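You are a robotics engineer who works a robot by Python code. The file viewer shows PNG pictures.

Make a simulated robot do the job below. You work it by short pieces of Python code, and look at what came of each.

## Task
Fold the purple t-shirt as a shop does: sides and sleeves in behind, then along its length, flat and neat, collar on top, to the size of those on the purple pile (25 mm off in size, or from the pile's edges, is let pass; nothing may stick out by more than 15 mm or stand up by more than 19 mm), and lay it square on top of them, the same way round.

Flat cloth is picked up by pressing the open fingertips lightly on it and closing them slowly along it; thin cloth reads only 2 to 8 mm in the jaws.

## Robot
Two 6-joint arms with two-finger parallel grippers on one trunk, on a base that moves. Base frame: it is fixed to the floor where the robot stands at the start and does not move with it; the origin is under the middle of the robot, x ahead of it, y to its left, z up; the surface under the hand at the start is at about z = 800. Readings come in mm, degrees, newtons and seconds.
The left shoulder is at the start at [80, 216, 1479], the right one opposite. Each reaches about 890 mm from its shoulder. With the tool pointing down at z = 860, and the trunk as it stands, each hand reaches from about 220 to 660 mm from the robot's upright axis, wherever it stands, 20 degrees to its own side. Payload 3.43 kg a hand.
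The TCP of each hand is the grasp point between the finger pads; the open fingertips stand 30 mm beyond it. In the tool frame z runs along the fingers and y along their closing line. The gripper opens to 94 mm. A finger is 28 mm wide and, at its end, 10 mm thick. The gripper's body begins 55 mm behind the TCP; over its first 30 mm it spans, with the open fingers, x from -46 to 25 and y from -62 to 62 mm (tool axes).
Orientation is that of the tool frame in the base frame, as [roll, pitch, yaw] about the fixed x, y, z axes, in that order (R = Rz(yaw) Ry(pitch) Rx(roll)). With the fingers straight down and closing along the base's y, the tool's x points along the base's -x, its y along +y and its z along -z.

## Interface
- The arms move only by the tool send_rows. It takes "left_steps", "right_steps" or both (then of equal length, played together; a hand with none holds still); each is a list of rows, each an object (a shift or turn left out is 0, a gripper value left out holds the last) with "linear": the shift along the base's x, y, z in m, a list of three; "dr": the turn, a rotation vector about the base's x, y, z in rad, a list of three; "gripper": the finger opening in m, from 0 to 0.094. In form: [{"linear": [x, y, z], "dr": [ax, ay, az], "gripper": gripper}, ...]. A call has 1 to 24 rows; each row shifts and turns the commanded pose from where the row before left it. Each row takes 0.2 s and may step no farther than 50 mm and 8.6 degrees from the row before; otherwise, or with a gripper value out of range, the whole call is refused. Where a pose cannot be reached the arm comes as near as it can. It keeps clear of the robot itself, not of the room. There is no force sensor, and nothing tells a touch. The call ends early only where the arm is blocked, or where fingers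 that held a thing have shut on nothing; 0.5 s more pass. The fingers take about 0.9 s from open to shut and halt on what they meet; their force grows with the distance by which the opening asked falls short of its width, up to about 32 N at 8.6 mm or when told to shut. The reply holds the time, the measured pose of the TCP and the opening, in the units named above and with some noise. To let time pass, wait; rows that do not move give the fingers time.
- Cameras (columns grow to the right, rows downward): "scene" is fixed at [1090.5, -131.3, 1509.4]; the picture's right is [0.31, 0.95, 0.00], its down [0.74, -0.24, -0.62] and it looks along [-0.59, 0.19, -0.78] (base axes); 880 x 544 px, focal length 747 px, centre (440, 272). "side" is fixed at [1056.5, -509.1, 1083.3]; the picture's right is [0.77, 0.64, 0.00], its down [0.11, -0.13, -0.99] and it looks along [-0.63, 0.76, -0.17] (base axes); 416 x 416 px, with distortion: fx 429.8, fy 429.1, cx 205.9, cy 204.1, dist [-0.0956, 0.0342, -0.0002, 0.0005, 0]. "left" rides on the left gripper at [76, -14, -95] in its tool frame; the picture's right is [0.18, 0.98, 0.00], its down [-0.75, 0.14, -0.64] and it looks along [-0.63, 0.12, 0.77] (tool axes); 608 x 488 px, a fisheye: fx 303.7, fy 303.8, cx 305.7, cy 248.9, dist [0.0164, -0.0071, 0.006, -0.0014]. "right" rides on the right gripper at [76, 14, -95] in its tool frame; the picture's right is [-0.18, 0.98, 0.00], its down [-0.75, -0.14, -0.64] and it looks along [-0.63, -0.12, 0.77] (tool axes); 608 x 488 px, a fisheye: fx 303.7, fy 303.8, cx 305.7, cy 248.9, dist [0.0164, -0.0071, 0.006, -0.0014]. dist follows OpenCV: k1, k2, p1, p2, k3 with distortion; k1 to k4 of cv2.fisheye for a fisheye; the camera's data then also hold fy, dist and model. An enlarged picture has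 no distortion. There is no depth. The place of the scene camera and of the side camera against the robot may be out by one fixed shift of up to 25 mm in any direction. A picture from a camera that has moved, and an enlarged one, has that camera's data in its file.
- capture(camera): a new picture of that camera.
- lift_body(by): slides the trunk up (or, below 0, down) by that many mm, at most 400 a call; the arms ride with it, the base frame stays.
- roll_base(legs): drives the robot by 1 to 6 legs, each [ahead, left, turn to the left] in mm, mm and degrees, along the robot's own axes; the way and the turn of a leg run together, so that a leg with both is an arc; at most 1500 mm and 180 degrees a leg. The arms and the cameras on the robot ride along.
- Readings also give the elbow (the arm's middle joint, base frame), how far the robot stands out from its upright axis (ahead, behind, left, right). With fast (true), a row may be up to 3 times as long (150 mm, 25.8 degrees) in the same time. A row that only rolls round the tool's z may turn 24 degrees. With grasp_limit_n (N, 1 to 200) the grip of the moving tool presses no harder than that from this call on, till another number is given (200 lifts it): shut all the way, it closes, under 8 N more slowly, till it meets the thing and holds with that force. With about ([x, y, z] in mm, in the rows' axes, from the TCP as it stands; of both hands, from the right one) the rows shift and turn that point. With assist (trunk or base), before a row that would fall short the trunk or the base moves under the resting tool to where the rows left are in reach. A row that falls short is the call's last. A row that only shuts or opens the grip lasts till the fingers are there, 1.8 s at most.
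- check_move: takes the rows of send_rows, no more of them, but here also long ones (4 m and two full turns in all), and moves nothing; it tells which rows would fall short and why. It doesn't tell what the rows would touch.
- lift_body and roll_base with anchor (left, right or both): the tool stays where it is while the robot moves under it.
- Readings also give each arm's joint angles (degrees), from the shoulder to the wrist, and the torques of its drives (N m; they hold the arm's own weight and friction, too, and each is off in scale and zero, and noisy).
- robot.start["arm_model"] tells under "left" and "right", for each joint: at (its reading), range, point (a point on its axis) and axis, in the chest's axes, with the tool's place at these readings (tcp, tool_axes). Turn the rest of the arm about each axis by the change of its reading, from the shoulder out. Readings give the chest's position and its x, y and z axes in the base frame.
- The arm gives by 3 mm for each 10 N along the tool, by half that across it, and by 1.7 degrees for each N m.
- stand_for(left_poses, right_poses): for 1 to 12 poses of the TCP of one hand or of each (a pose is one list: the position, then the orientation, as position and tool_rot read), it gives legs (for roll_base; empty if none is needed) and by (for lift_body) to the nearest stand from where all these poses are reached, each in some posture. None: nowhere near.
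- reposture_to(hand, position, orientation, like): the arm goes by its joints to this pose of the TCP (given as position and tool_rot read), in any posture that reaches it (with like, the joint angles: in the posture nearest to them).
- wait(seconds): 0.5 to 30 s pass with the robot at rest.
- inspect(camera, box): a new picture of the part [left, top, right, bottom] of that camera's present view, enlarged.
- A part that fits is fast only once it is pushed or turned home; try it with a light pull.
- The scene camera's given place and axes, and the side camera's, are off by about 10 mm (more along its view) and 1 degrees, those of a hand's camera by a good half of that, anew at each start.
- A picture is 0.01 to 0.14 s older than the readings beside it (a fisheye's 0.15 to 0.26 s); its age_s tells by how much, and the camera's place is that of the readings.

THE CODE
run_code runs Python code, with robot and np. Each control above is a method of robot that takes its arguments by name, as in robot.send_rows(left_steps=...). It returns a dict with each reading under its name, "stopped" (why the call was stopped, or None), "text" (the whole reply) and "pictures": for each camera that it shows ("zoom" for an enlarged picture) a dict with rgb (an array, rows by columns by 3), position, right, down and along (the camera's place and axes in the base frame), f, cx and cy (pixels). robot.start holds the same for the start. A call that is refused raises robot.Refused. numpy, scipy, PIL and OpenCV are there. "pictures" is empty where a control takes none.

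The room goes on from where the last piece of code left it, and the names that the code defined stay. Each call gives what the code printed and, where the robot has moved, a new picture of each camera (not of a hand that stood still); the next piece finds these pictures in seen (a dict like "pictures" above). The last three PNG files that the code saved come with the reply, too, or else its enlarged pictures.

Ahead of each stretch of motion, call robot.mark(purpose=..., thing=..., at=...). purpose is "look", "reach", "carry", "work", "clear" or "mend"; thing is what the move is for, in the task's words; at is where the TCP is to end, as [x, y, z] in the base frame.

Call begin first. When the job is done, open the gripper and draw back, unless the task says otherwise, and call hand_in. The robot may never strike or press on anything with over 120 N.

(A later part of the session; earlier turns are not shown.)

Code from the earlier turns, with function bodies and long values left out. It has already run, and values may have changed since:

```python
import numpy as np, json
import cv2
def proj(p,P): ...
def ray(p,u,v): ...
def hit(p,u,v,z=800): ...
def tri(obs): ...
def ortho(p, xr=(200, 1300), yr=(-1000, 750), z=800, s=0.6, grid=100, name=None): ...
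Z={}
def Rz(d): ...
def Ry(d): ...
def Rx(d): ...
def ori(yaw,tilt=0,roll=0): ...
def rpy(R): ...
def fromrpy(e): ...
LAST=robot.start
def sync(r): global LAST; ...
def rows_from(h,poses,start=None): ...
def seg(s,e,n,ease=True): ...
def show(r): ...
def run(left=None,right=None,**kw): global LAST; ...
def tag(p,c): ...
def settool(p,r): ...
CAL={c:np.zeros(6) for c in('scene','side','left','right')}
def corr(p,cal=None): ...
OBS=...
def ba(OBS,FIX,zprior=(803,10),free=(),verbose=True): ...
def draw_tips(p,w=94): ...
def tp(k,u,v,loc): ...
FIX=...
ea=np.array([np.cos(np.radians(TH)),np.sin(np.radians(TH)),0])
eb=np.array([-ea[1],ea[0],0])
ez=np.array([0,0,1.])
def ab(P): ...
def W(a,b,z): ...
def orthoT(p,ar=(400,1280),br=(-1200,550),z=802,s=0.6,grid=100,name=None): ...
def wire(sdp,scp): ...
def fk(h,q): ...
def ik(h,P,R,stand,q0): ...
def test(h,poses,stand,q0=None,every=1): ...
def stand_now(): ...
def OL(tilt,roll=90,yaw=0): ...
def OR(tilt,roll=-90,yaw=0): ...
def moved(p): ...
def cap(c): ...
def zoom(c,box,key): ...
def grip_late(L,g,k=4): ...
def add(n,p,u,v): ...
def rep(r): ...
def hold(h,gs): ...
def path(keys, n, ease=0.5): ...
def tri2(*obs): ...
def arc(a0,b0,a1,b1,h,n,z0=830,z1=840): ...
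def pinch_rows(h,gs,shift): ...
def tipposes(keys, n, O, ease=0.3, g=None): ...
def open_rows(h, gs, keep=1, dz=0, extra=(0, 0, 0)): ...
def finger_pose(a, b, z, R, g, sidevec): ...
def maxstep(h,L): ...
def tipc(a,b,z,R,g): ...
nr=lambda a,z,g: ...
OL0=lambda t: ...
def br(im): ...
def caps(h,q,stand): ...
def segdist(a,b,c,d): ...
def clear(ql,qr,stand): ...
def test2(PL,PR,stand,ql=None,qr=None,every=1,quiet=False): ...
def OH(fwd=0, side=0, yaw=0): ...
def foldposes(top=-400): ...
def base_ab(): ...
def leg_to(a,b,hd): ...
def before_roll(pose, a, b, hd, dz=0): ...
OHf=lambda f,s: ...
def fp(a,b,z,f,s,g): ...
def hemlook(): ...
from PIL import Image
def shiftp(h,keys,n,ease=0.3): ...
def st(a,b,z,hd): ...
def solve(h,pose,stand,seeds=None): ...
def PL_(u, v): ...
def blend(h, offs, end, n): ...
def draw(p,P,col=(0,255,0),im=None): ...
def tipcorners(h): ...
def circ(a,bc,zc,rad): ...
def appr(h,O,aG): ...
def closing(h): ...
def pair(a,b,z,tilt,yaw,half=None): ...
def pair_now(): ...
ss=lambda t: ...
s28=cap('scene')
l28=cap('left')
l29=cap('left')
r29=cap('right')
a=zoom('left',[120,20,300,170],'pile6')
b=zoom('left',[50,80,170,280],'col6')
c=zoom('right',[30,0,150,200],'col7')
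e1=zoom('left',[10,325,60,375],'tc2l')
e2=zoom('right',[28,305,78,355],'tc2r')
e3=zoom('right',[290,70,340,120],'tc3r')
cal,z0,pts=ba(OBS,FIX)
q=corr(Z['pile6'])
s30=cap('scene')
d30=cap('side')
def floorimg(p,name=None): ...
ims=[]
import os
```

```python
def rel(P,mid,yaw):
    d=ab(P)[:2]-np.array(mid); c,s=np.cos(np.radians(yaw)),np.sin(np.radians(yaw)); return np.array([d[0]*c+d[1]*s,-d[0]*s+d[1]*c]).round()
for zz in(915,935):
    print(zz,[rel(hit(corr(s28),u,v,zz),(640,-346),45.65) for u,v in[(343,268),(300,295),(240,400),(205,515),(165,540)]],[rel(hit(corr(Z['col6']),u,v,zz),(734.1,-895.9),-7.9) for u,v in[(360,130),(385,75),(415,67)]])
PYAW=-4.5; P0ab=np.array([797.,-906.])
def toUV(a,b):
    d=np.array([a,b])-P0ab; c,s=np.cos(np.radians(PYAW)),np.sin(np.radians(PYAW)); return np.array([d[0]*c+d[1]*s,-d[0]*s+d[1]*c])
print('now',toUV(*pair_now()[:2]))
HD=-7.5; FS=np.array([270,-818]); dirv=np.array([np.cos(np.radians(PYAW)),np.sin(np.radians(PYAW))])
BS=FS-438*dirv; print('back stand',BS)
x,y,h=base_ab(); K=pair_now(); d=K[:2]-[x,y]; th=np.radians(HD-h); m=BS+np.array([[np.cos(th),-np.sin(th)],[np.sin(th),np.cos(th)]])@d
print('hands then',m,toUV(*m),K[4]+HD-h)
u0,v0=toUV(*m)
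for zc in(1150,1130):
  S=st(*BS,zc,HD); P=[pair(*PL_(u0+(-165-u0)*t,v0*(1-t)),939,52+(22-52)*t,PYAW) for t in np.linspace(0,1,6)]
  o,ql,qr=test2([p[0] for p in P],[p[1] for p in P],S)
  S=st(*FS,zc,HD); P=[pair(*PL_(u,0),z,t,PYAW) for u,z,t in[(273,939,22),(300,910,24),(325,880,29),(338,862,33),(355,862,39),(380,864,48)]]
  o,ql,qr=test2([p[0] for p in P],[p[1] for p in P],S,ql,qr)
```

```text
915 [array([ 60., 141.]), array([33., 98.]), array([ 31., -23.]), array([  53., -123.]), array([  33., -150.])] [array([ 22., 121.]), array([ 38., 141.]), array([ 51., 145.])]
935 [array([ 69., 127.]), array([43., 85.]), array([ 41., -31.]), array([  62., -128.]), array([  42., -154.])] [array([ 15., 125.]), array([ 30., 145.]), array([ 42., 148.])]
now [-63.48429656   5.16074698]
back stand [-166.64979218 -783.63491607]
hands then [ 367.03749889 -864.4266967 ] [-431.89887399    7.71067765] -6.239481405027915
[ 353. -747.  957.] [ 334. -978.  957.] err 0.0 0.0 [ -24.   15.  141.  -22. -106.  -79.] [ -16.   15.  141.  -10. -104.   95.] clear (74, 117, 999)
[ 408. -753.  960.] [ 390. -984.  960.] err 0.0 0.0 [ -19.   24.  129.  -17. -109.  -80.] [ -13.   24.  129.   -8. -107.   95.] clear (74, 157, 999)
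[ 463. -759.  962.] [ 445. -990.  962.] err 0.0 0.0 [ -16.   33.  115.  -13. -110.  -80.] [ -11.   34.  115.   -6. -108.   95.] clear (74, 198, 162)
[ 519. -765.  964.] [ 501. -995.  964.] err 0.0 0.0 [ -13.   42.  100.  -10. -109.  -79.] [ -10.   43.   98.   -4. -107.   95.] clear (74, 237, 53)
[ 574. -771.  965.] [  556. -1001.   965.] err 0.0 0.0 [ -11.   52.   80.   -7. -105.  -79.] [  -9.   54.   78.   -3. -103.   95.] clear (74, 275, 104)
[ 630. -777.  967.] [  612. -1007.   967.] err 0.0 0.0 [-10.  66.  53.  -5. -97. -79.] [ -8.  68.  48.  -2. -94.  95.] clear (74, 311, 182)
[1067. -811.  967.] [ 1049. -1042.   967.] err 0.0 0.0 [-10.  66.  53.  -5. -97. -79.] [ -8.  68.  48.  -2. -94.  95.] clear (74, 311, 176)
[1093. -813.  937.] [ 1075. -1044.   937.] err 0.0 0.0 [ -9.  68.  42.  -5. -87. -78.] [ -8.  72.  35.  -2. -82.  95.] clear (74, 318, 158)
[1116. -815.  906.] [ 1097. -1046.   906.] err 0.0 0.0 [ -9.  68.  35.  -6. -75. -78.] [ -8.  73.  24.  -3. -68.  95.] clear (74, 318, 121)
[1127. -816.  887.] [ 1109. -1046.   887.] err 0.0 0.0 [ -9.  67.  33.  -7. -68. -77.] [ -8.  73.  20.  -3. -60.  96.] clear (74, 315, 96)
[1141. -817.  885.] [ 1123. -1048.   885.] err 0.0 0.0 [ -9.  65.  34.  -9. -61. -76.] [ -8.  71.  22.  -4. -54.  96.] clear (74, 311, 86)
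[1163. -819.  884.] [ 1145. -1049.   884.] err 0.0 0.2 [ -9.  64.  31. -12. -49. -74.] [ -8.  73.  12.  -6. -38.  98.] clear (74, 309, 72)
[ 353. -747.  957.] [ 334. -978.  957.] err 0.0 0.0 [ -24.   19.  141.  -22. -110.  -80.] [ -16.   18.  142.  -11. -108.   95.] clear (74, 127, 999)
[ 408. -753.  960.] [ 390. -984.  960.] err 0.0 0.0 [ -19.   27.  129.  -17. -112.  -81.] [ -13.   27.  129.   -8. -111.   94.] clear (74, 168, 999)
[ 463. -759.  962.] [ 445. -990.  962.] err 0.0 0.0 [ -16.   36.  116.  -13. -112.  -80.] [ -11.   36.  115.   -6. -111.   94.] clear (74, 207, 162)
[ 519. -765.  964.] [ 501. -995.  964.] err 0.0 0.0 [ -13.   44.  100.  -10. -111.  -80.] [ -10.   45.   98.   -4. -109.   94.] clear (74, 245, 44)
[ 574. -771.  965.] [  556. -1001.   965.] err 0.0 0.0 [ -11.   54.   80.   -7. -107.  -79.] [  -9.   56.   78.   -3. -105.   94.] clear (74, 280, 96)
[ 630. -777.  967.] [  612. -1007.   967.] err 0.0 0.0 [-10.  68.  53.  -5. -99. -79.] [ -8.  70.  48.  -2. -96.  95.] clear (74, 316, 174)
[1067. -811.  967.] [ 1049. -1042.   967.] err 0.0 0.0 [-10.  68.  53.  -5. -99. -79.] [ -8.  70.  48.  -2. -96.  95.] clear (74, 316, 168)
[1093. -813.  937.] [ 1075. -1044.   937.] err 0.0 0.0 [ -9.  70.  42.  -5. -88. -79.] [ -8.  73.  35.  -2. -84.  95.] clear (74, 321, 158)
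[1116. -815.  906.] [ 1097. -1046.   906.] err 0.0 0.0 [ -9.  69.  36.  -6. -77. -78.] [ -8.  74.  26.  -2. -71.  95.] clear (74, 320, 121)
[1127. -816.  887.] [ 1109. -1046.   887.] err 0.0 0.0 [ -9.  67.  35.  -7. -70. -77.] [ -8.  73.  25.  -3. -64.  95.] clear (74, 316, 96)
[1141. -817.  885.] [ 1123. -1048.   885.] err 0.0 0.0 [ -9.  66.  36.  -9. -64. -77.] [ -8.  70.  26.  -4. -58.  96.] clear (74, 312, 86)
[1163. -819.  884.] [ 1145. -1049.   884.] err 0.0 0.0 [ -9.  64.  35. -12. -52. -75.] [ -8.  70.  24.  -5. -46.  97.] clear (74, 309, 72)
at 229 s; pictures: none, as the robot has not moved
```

```python
def fakecam(h,pose):
    p0=l29 if h=='left' else r29; T,R0_=p0['tool']; P,R=pose[:2]; D=R@R0_.T; q=dict(p0)
    q['position']=P+D@(np.asarray(p0['position'])-T)
    for k in('right','down','along'): q[k]=D@np.asarray(p0[k])
    q['tool']=(P,R); return corr(q)
for zh,back in((940,300),(980,270),(1020,235)):
  for t in(0,10,22):
    P=pair(*PL_(0,0),zh,t,PYAW); out=[]
    for h,pose in zip(('left','right'),P):
        q=fakecam(h,pose); out.append([tuple(int(x) for x in proj(q,W(*PL_(-back+du,v),812))[:2]) for du,v in[(35,138),(0,76),(0,-76),(35,-138)]])
    print(zh,t,out)
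for zc in(1150,1200,1250):
  for zh in(940,980):
    S=st(*BS,zc,HD); ok=[]
    for t in(0,5,10,15):
        us=[]
        for u in range(-340,-120,10):
            P=pair(*PL_(u,0),zh,t,PYAW); ql,e1,_,_=ik('left',*P[0][:2],S,np.array([-10,60,0,60,0,-100,-79.])); qr,e2,_,_=ik('right',*P[1][:2],S,np.array([-10,60,0,60,0,-100,95.]))
            if max(e1,e2)<.3 and min(ql[3],qr[3])>20: us.append(u)
        ok.append((t,us[0],us[-1]) if us else (t,None))
    print(zc,zh,ok)
```

```text
940 0 [[(44, 101), (33, 156), (67, 257), (99, 291)], [(2, -3), (0, 58), (47, 168), (88, 203)]]
940 10 [[(0, 119), (-6, 180), (38, 283), (75, 314)], [(-40, 11), (-43, 79), (12, 196), (58, 230)]]
940 22 [[(-52, 149), (-54, 218), (8, 321), (52, 347)], [(-92, 31), (-95, 107), (-28, 235), (24, 268)]]
980 0 [[(87, 89), (71, 142), (96, 241), (126, 275)], [(43, -19), (37, 39), (80, 147), (120, 181)]]
980 10 [[(45, 102), (31, 160), (66, 262), (100, 293)], [(2, -5), (-4, 57), (45, 171), (89, 204)]]
980 22 [[(-7, 124), (-16, 190), (33, 294), (73, 321)], [(-48, 12), (-55, 83), (3, 205), (53, 237)]]
1020 0 [[(131, 80), (111, 130), (127, 227), (154, 260)], [(86, -33), (77, 21), (116, 127), (154, 160)]]
1020 10 [[(90, 89), (71, 143), (96, 243), (127, 274)], [(45, -20), (36, 38), (80, 147), (122, 180)]]
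1020 22 [[(39, 104), (23, 166), (61, 269), (97, 296)], [(-3, -3), (-13, 61), (38, 177), (84, 208)]]
1150 940 [(0, -230, -230), (5, -230, -210), (10, -230, -190), (15, -230, -170)]
1150 980 [(0, None), (5, -220, -210), (10, -210, -190), (15, -220, -170)]
1200 940 [(0, -250, -230), (5, -250, -210), (10, -250, -190), (15, -260, -170)]
1200 980 [(0, -230, -230), (5, -230, -210), (10, -230, -190), (15, -240, -170)]
1250 940 [(0, -270, -230), (5, -270, -210), (10, -290, -190), (15, -310, -170)]
1250 980 [(0, -250, -230), (5, -250, -210), (10, -260, -190), (15, -270, -170)]
at 229 s; pictures: none, as the robot has not moved
```

```python
leg=leg_to(BS[0],BS[1],HD); print(leg)
robot.mark(purpose='carry',thing='purple t-shirt (before the table edge, to draw it flat onto the pile)',at=W(334,-978,948).round().tolist())
r=robot.roll_base(legs=[leg]); sync(r); print(r['stopped'],base_ab()); K=pair_now(); print(K.round(1),toUV(*K[:2]))
assert not r['stopped'] and K[0]<378
l31=cap('left'); r31=cap('right')
a=zoom('left',[50,20,330,280],'pile7'); Image.fromarray(br(a['rgb'])).save('a.png')
```

```text
[-368.1, -37.6, 1.65]
None (np.float64(-157.9866576559207), np.float64(-783.9270858968396), -8.45)
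[ 373.1 -871.1 1207.9   51.7   -7.1  115.4] [-425.36086189    1.5128    ]
at 232 s; pictures: scene, right, left, side, a.png
```

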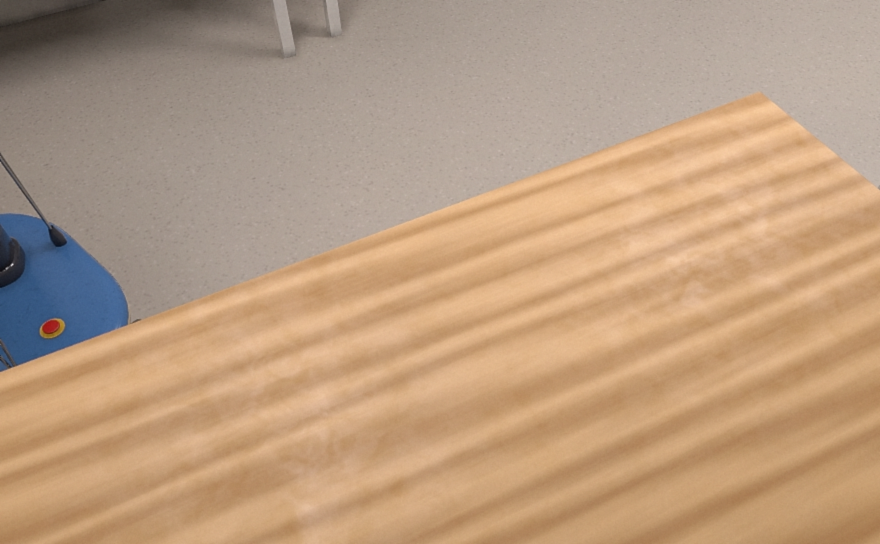

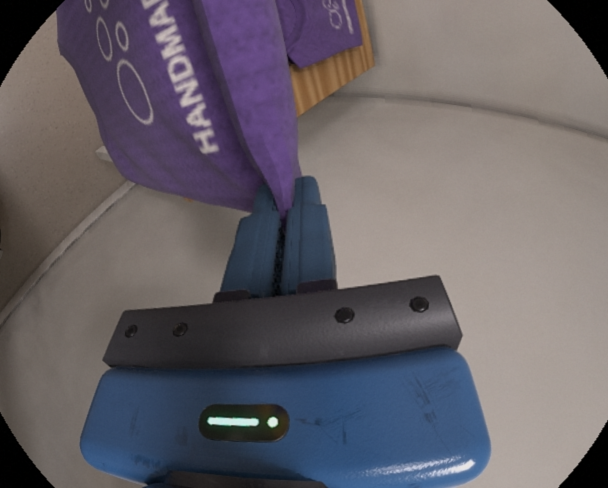

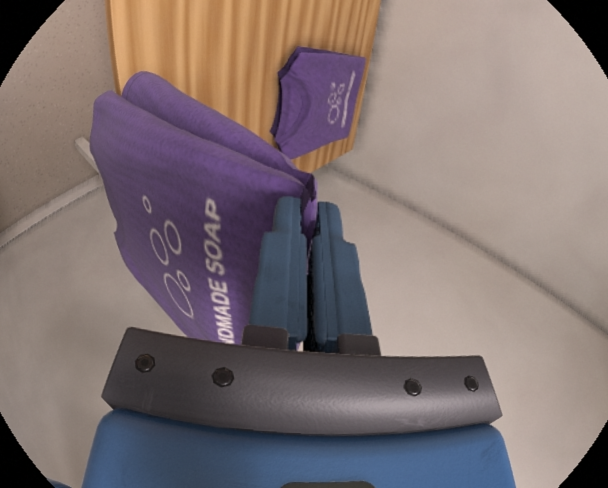

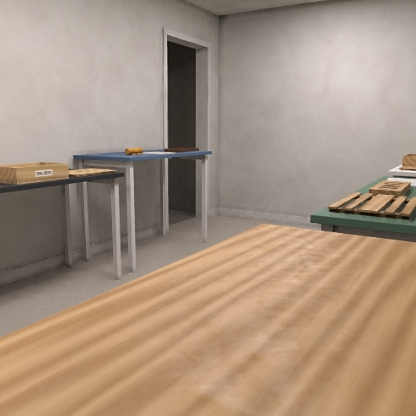

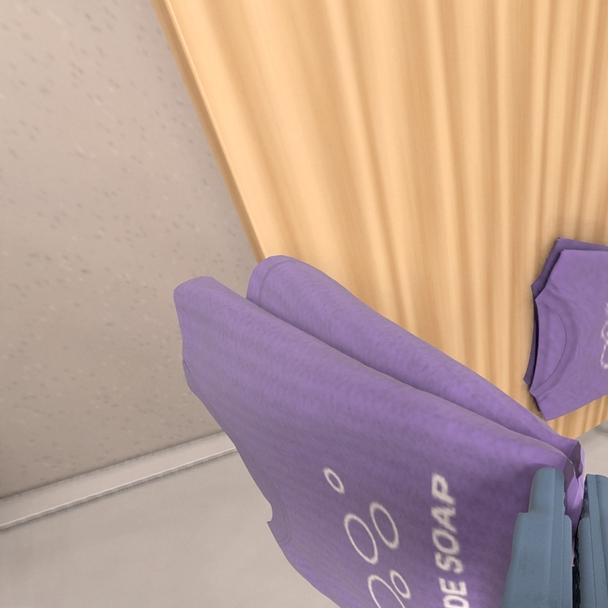

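```python
for zz in(905,925):
    print(zz,[ab(hit(corr(Z['pile7']),u,v,zz)).round().tolist() for u,v in[(248,296),(258,265),(275,256),(295,259)]])
print('edge',[ab(hit(corr(Z['pile7']),u,v,799.5)).round().tolist() for u,v in[(166,0),(264,255)]])
a=zoom('left',[262,38,382,165],'pile8'); b=zoom('right',[272,0,382,90],'pile9')
P=[pts[k] for k in pts if k.startswith('p_') or k=='TC3']
Image.fromarray(cv2.resize(draw(a,P),(1216,1216),interpolation=cv2.INTER_CUBIC)).save('a.png'); Image.fromarray(cv2.resize(draw(b,P),(1216,1216),interpolation=cv2.INTER_CUBIC)).save('b.png')
```

```text
905 [[396.0, -757.0, 905.0], [410.0, -740.0, 905.0], [423.0, -736.0, 905.0], [435.0, -738.0, 905.0]]
925 [[390.0, -752.0, 925.0], [403.0, -736.0, 925.0], [416.0, -732.0, 925.0], [428.0, -734.0, 925.0]]
edge [[454.0, -619.0, 800.0], [452.0, -755.0, 800.0]]
at 234 s; pictures: a.png, b.png
```

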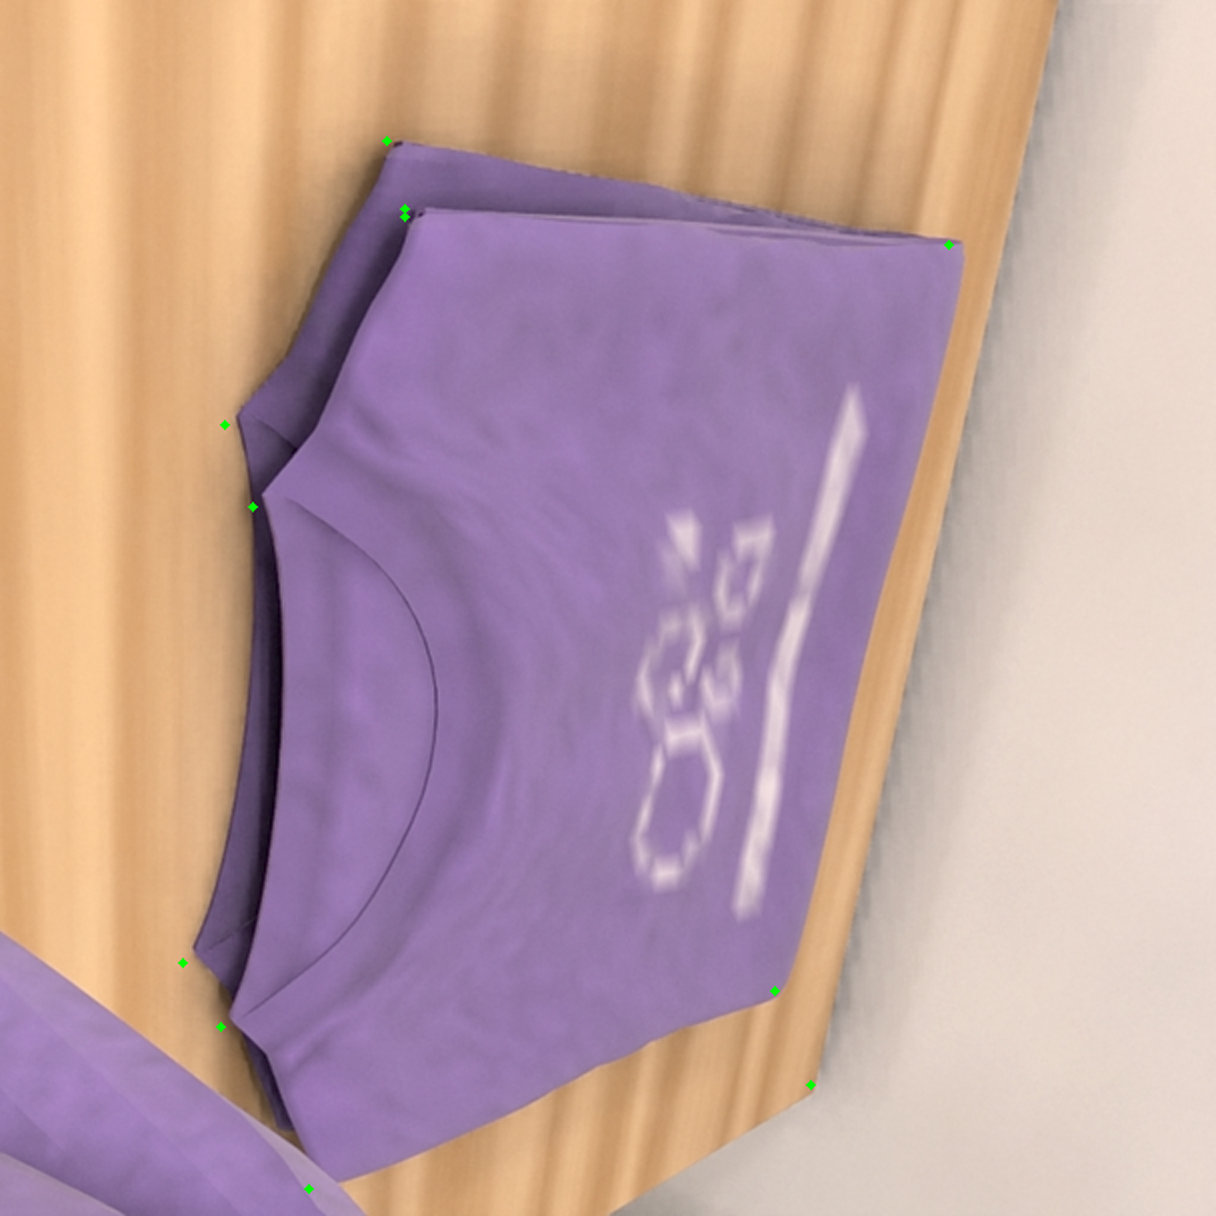

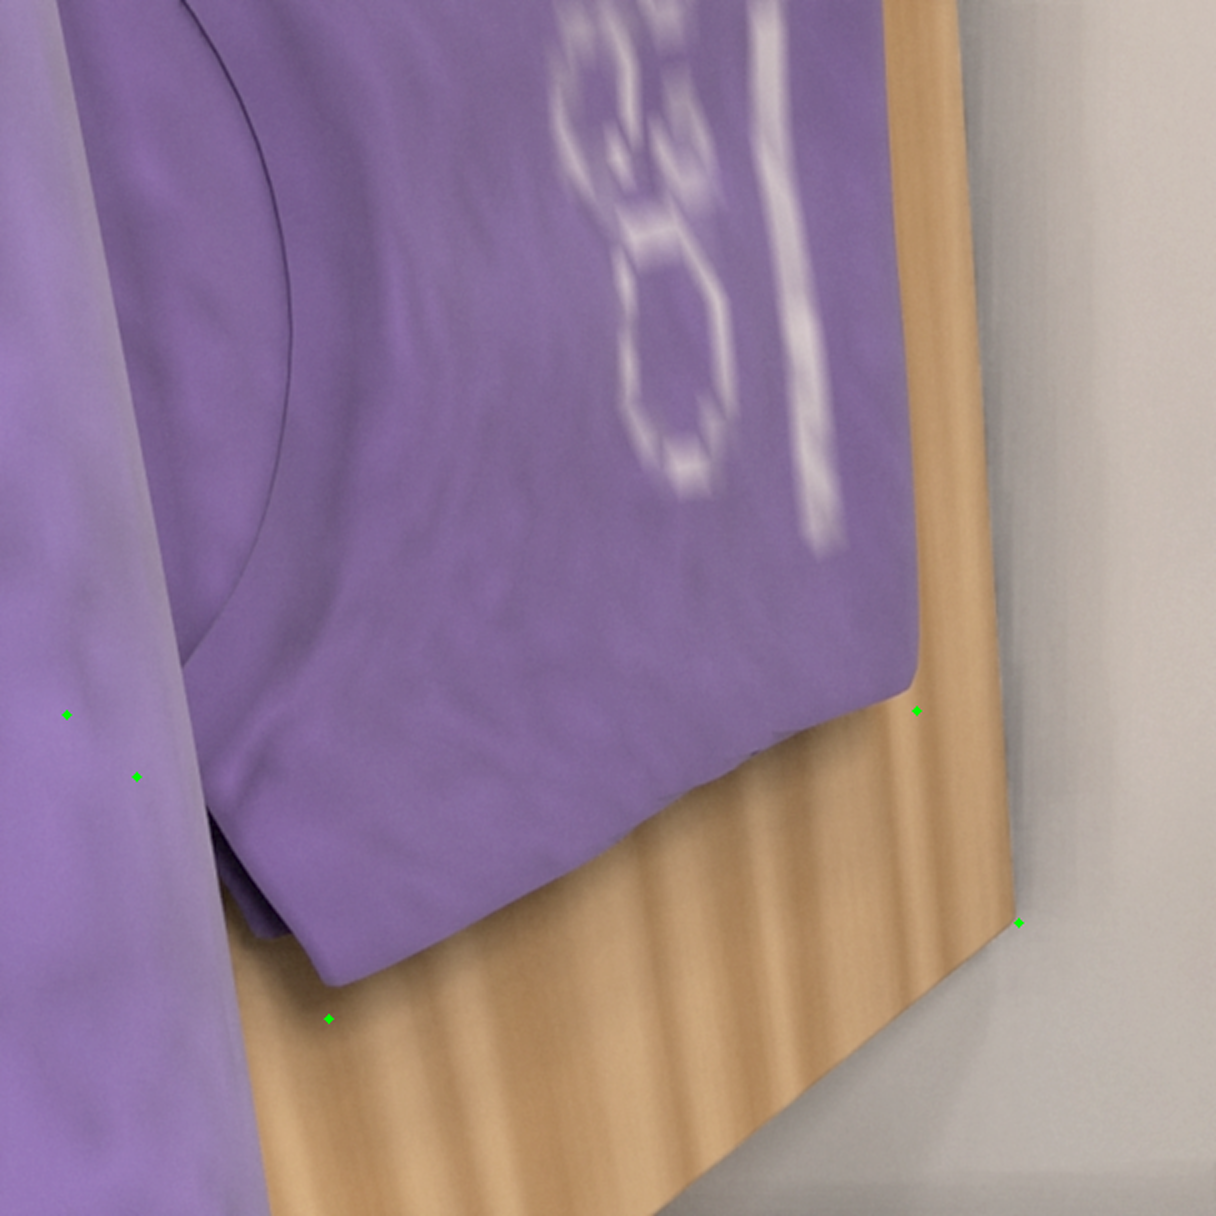

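```python
for n_,u,v in[('p_blow',400,143),('p_low',423,210),('p_sl',413,222),('p_bcl',237,415),('p_cl',263,495),('p_bcr',194,947),('p_cr',231,1018),('p_fl',961,244),('p_fr',781,996),('TC3',816,1091)]: add(n_,Z['pile8'],u/2,v/2)
for n_,u,v in[('p_sr',330,987),('p_fr',913,687),('TC3',1015,918)]: add(n_,Z['pile9'],u/2,v/2)
cal,z0,pts=ba(OBS,FIX,verbose=False); CAL.update(cal)
for k in pts:
    if k.startswith('p_') or k.startswith('TC'): print(k,len(OBS[k]),ab(pts[k]).round(1),toUV(*ab(pts[k])[:2]).round(1))
K=pair_now(); E=np.r_[PL_(-438,2),1162,52,PYAW,115.5]
P=[pair(*(K+(E-K)*ss(i/5))) for i in range(1,6)]; LL=[p[0] for p in P]; LR=[p[1] for p in P]
t=robot.check_move(left_steps=rows_from('left',LL),right_steps=rows_from('right',LR))['text']; print(t[:200]); assert t.startswith('every')
r=run(LL,LR)
r=robot.lift_body(by=-280); sync(r); rep(r); K=pair_now(); print(K.round(1),toUV(*K[:2]))
l32=cap('left'); r32=cap('right')
Image.fromarray(np.hstack([br(l32['rgb']),br(r32['rgb'])])).save('a.png')
```

```text
TC1 3 [458.4 480.9 799.3] [-446.4 1356. ]
TC2 5 [  452.7 -1164.8   799.1] [-322.9 -285. ]
TC3 7 [ 1251.1 -1165.1   798. ] [ 473.  -222.7]
p_cl 6 [ 798.8 -834.8  816.6] [-3.8 71.1]
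p_cr 5 [ 790.2 -982.9  815.8] [ -0.7 -77.2]
p_sr 5 [  820.  -1043.3   831.5] [  33.7 -135.1]
p_sl 7 [ 842.8 -772.4  827.9] [ 35.1 136.7]
p_low 6 [ 854.8 -772.5  818.5] [ 47.2 137.6]
p_bcl 6 [ 809.  -820.7  796.6] [ 5.3 85.9]
p_bcr 5 [ 793.  -968.   796.5] [  0.9 -62.2]
p_fl 5 [1161.2 -800.3  824.8] [354.8 133.9]
p_fr 5 [ 1127.5 -1064.    833.1] [ 341.9 -131.6]
p_blow 5 [ 868.3 -761.3  799.5] [ 59.7 149.8]
every row is in reach
left [ 342.3 -752.4  902.8] cmd [ 342.3 -752.4  902.8] w 6.8 tq [-0.99, 11.47, 0.49, 8.25, -0.35, 0.92, 0.13]
right [ 325.  -982.6  902.6] cmd [ 325.  -982.6  902.6] w 8.0 tq [-0.2, 9.84, -1.25, 5.22, -0.02, 1.09, 0.19]
stopped None t 239.5 chest [-161.7 -784.7 1140.4]
[ 357.3 -869.3  884.3   52.2   -4.3  115.3] [-441.2617073     2.05376956]
at 240 s; pictures: scene, right, left, side, a.png
```

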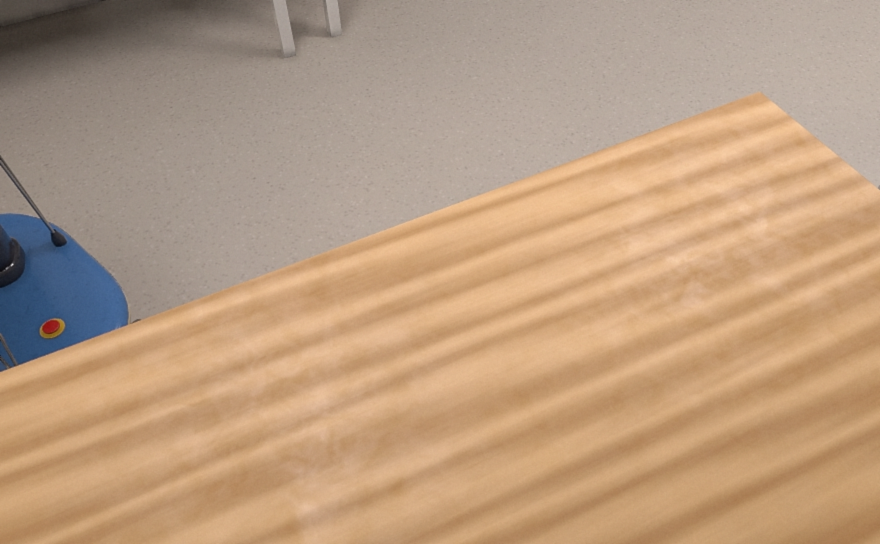

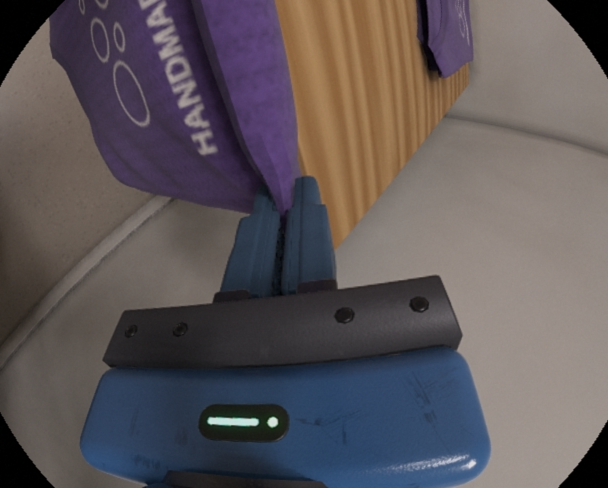

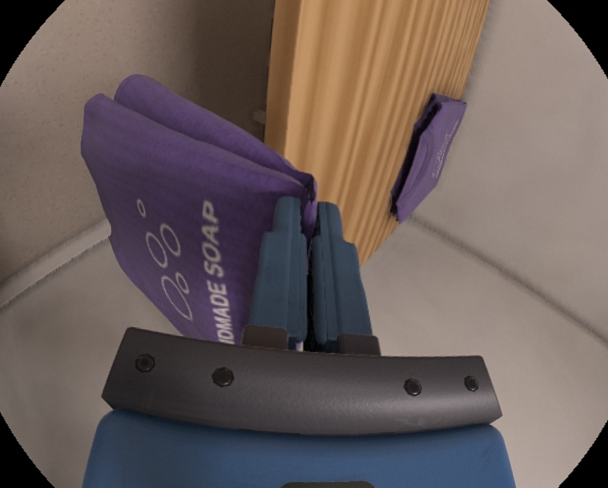

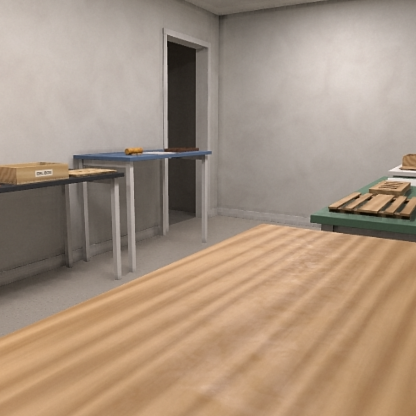

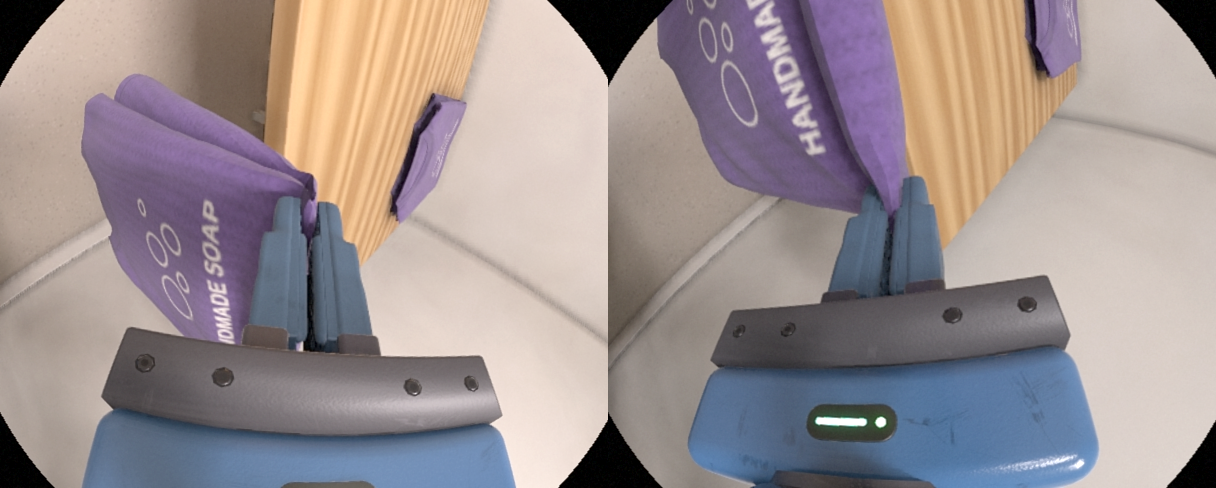

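```python
K=pair_now(); E=np.r_[PL_(-185,2),876,16,PYAW,115.4]
n=16; P=[]
for i in range(1,n+1):
    t=i/n; w=0.5*t+0.5*ss(t); k=K+(E-K)*w; P.append(pair(*k))
LL=[p[0] for p in P]; LR=[p[1] for p in P]; print(maxstep('left',LL))
o,ql,qr=test2(LL,LR,stand_now(),every=3)
t=robot.check_move(left_steps=rows_from('left',LL),right_steps=rows_from('right',LR))['text']; print(t[:200]); assert t.startswith('every') and min(x[3] for x in o)>15
robot.mark(purpose='carry',thing='purple t-shirt (draw it over the table edge toward the pile)',at=LR[-1][0].round().tolist())
r=run(LL,LR); rep(r)
l33=cap('left'); r33=cap('right')
Image.fromarray(np.hstack([br(l33['rgb']),br(r33['rgb'])])).save('a.png')
a=zoom('left',[0,70,330,340],'La'); b=zoom('right',[0,0,310,260],'Ra')
Image.fromarray(np.hstack([br(a['rgb']),br(b['rgb'])])).save('b.png')
```

```text
(np.float64(21.2), np.float64(2.8))
[ 352. -753.  903.] [ 335. -983.  903.] err 0.0 0.0 [-24.   8. 139. -22. -99. -75.] [-16.   8. 139.  -9. -96.  97.] clear (74, 101, 999)
[ 397. -757.  904.] [ 379. -987.  904.] err 0.0 0.0 [ -20.   17.  130.  -17. -104.  -77.] [ -14.   17.  129.   -7. -102.   96.] clear (74, 131, 999)
[ 456. -761.  905.] [ 438. -991.  905.] err 0.0 0.0 [ -15.   27.  116.  -12. -108.  -78.] [ -12.   29.  113.   -5. -105.   95.] clear (74, 179, 109)
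[ 519. -766.  905.] [ 501. -996.  905.] err 0.0 0.0 [ -12.   39.   97.   -8. -108.  -78.] [ -11.   41.   93.   -3. -106.   95.] clear (74, 230, 29)
[ 575. -771.  905.] [  557. -1001.   905.] err 0.0 0.0 [ -10.   51.   75.   -5. -105.  -79.] [ -10.   53.   70.   -2. -102.   95.] clear (74, 274, 85)
[ 614. -774.  905.] [  595. -1004.   905.] err 0.0 0.0 [  -9.   61.   55.   -3. -100.  -79.] [ -9.  65.  46.  -1. -95.  95.] clear (74, 304, 135)
every row is in reach
left [ 613.5 -773.9  903.9] cmd [ 613.5 -773.8  904.8] w 6.8 tq [-0.21, 31.68, 0.68, 9.55, -0.23, 0.47, 0.13]
right [  595.6 -1004.5   903.7] cmd [  595.4 -1003.9   904.8] w 8.0 tq [-0.12, 24.94, -1.24, 7.04, 0.09, 0.34, 0.07]
stopped None t 243.7 chest [-161.2 -784.7 1140.3]
at 244 s; pictures: scene, right, left, side, a.png, b.png
```

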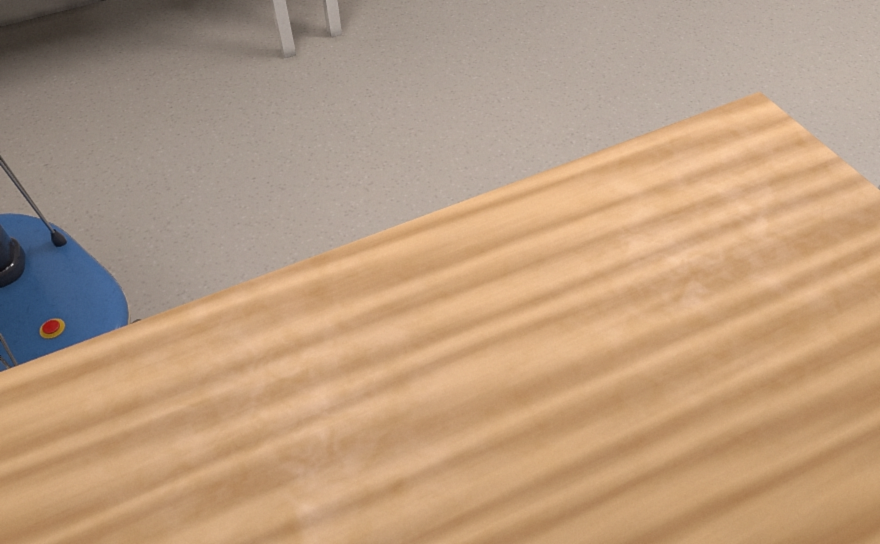

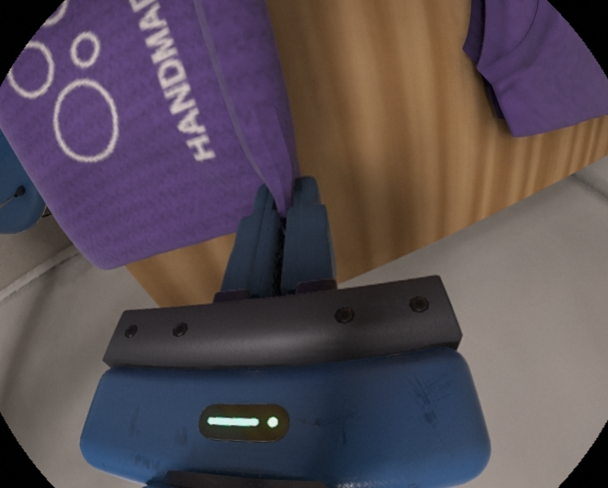

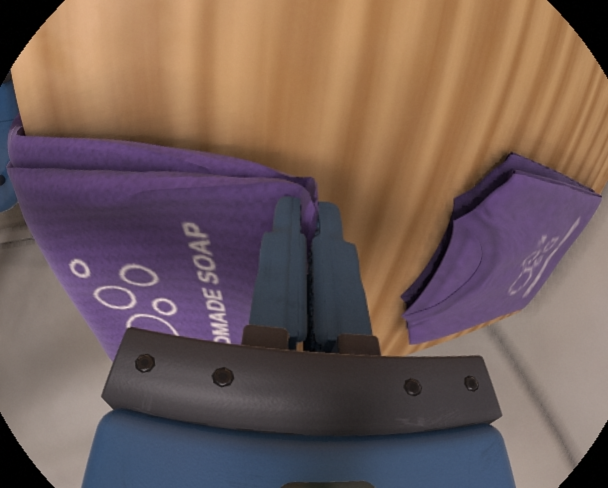

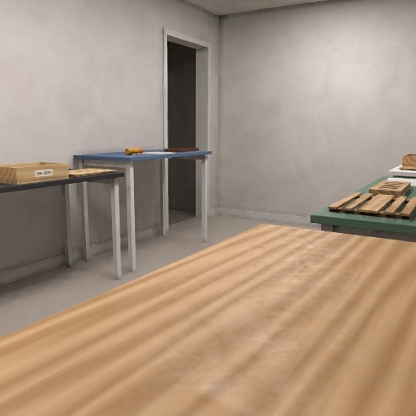

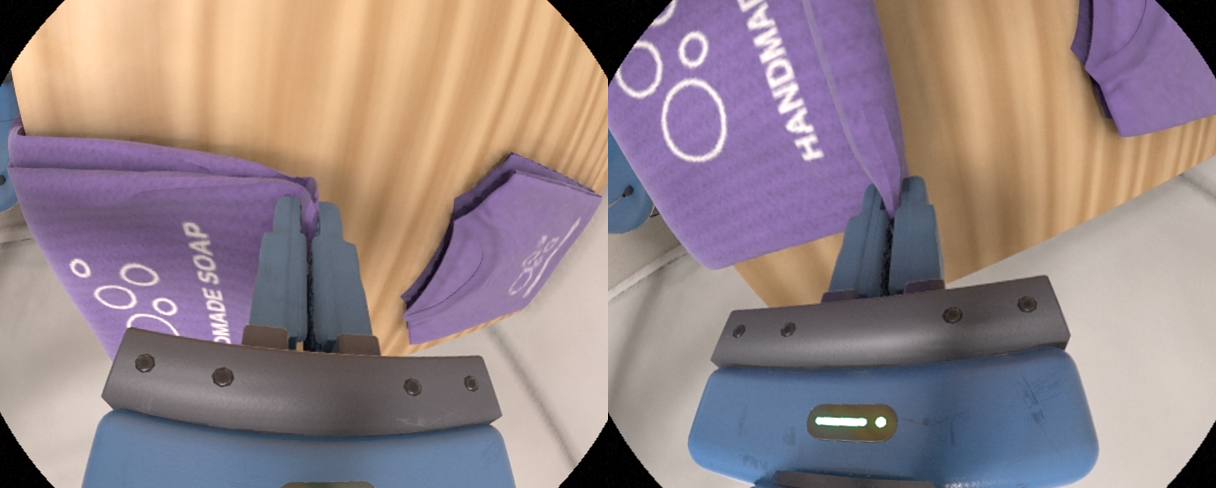

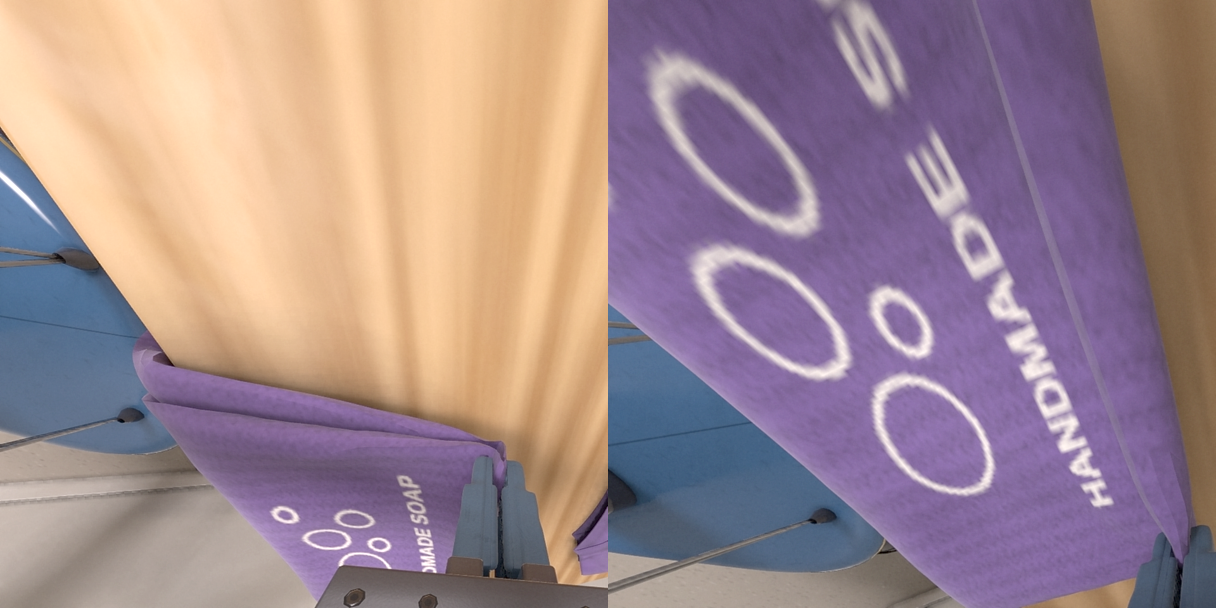

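```python
def uv(p,u,v,z): return toUV(*ab(hit(corr(p),u,v,z))[:2]).round().tolist()
a=zoom('left',[0,110,160,215],'La')
for nm,u,v,zs in[('hem at edge',176,365,(803,808)),('hem mid',330,394,(815,825)),('collar at edge',146,399,(815,825)),('collar mid',330,433,(830,840))]:
    pass
print('hem edge',[uv(l33,26,136,z) for z in(803,809)],'hem mid',[uv(l33,150,144,z) for z in(812,825)])
print('collar edge',[uv(l33,14,166,z) for z in(815,825)],'collar mid',[uv(l33,150,173,z) for z in(830,842)])
print('right edge',[uv(r33,104,269,z) for z in(812,822)],'mid',[uv(r33,180,248,z) for z in(830,842)])
orthoT(l33,(400,700),(-1100,-680),z=812,s=2,grid=50,name='t.png'); i1=np.array(Image.open('t.png').convert('RGB'))
orthoT(r33,(400,700),(-1100,-680),z=812,s=2,grid=50,name='t.png'); i2=np.array(Image.open('t.png').convert('RGB')); os.remove('t.png')
Image.fromarray(np.hstack([i1,i2])).save('a.png'); Image.fromarray(br(a['rgb'])).save('b.png')
```

```text
hem edge [[-353.0, 144.0], [-349.0, 145.0]] hem mid [[-265.0, 132.0], [-263.0, 137.0]]
collar edge [[-361.0, 129.0], [-353.0, 133.0]] collar mid [[-263.0, 122.0], [-261.0, 128.0]]
right edge [[-344.0, -150.0], [-337.0, -144.0]] mid [[-267.0, -146.0], [-263.0, -138.0]]
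at 244 s; pictures: a.png, b.png
```

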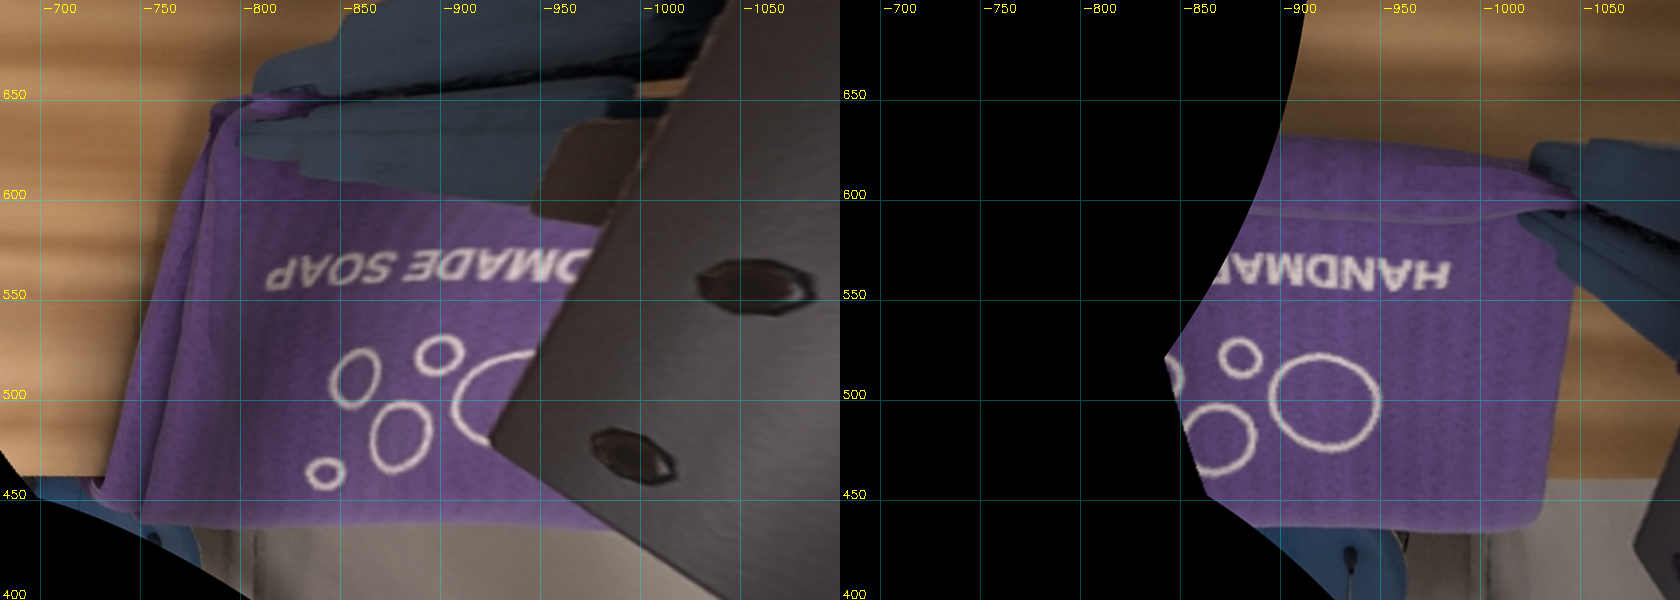

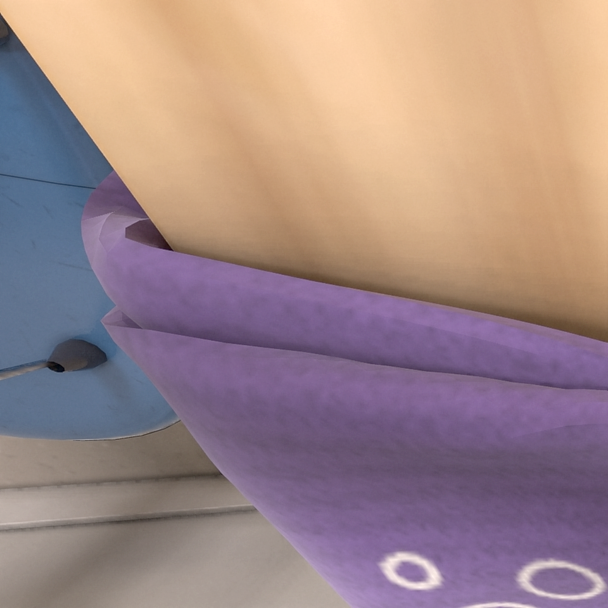

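```python
x,y,h=base_ab(); tgt=np.array([x,y])+205*dirv; leg=leg_to(tgt[0],tgt[1],h); print(leg)
r=robot.roll_base(legs=[leg]); sync(r); print(r['stopped'],base_ab()); rep(r); K=pair_now(); print(K.round(1),toUV(*K[:2]))
l34=cap('left'); r34=cap('right')
Image.fromarray(np.hstack([br(l34['rgb']),br(r34['rgb'])])).save('a.png')
```

```text
[204.5, 14.1, 0.0]
None (np.float64(41.403879987770395), np.float64(-802.0183406393886), -8.35)
left [ 819.2 -787.8  903.6] cmd [ 819.2 -787.8  903.6] w 6.8 tq [-0.9, 30.31, 0.89, 9.8, -0.22, 0.31, 0.14]
right [  800.8 -1018.    903.7] cmd [  800.8 -1018.    903.7] w 8.0 tq [-0.33, 24.86, -1.25, 6.68, 0.1, 0.34, 0.11]
stopped None t 247.7 chest [  44.2 -799.9 1140.3]
[ 818.5 -903.6  874.9   16.3   -4.6  115.5] [21.19440909  4.12374395]
at 248 s; pictures: scene, right, left, side, a.png
```

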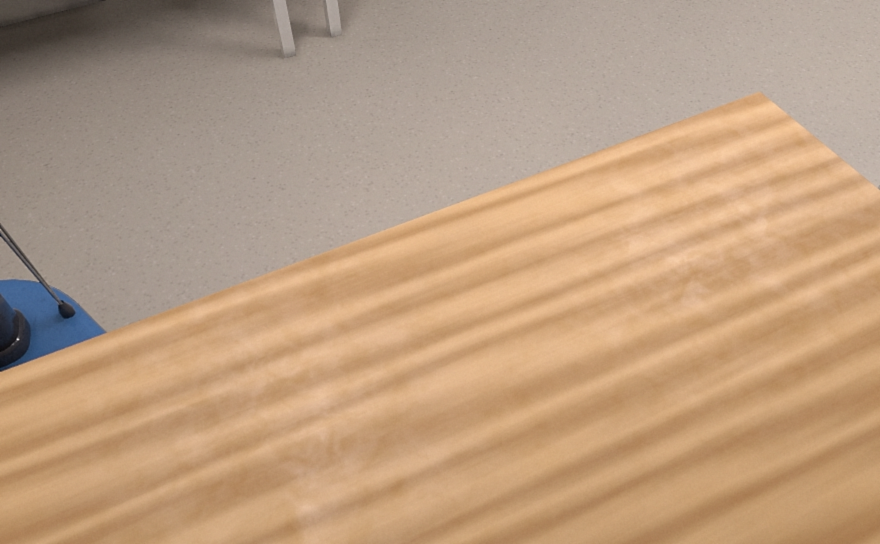

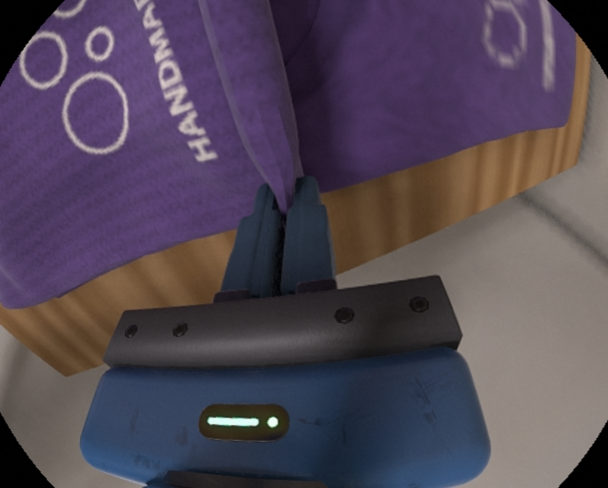

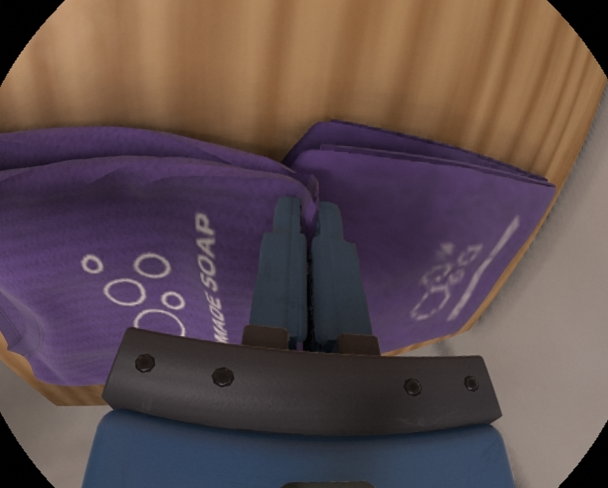

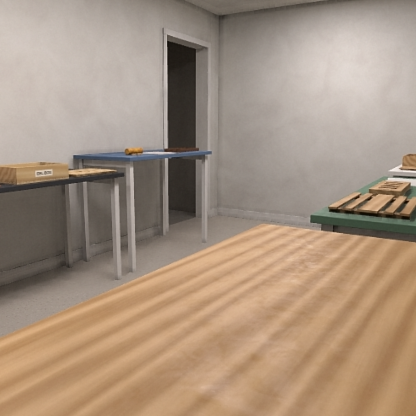

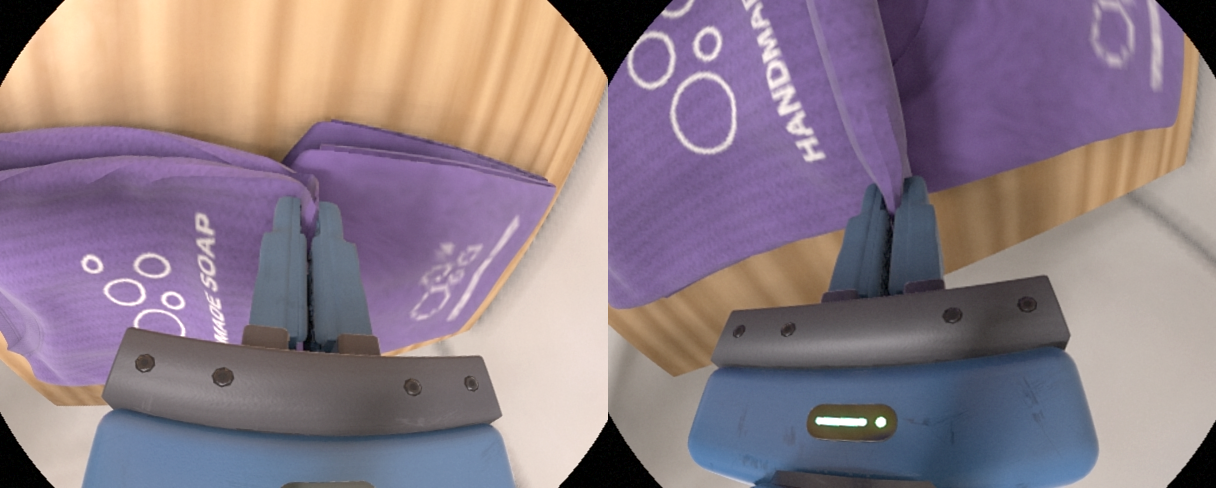

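```python
def orthoP(p,ur,vr,z,s=2.0,grid=50,bright=True):
    q=corr(p); U,V=np.meshgrid(np.arange(ur[1],ur[0],-1/s),np.arange(vr[1],vr[0],-1/s),indexing='ij')
    A,B=PL_(U,V); Zz=z(U,V) if callable(z) else z+0*U
    P=A[...,None]*ea+B[...,None]*eb+Zz[...,None]*ez
    u,v,ok=proj(q,P); u=np.where(ok,u,-10); im=cv2.remap(br(p['rgb']) if bright else p['rgb'],u.astype(np.float32),v.astype(np.float32),cv2.INTER_CUBIC).copy()
    for g in range(int(np.ceil(ur[0]/grid))*grid,int(ur[1]),grid):
        y=int((ur[1]-g)*s); cv2.line(im,(0,y),(im.shape[1],y),(0,200,160),1); cv2.putText(im,str(g),(2,y-2),0,0.4,(255,255,0),1)
    for g in range(int(np.ceil(vr[0]/grid))*grid,int(vr[1]),grid):
        x=int((vr[1]-g)*s); cv2.line(im,(x,0),(x,im.shape[0]),(0,200,160),1); cv2.putText(im,str(g),(x+2,12),0,0.4,(255,255,0),1)
    return im
print(W(0,0,0),ea,eb)
print('hem left',[uv(l34,u,v,z) for u,v,z in[(2,132,805),(50,127,805),(100,126,805),(150,130,808),(200,139,818)]])
print('collar half left',[uv(l34,u,v,z) for u,v,z in[(2,171,820),(50,162,820),(100,157,821),(150,156,825),(200,160,835)]])
print('right',[uv(r34,u,v,z) for u,v,z in[(15,308,815),(55,298,818),(58,298,806),(100,275,820),(150,257,824),(200,243,835)]])
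Image.fromarray(np.hstack([orthoP(l34,(-340,380),(-190,190),810,1.6),orthoP(r34,(-340,380),(-190,190),820,1.6)])).save('a.png')
```

```text
[0. 0. 0.] [0.9880945  0.15384817 0.        ] [-0.15384817  0.9880945   0.        ]
hem left [[-164.0, 152.0], [-126.0, 149.0], [-91.0, 146.0], [-59.0, 142.0], [-29.0, 139.0]]
collar half left [[-161.0, 131.0], [-123.0, 132.0], [-88.0, 132.0], [-57.0, 132.0], [-29.0, 133.0]]
right [[-262.0, -147.0], [-201.0, -153.0], [-211.0, -161.0], [-139.0, -147.0], [-88.0, -146.0], [-44.0, -142.0]]
at 248 s; pictures: a.png
```

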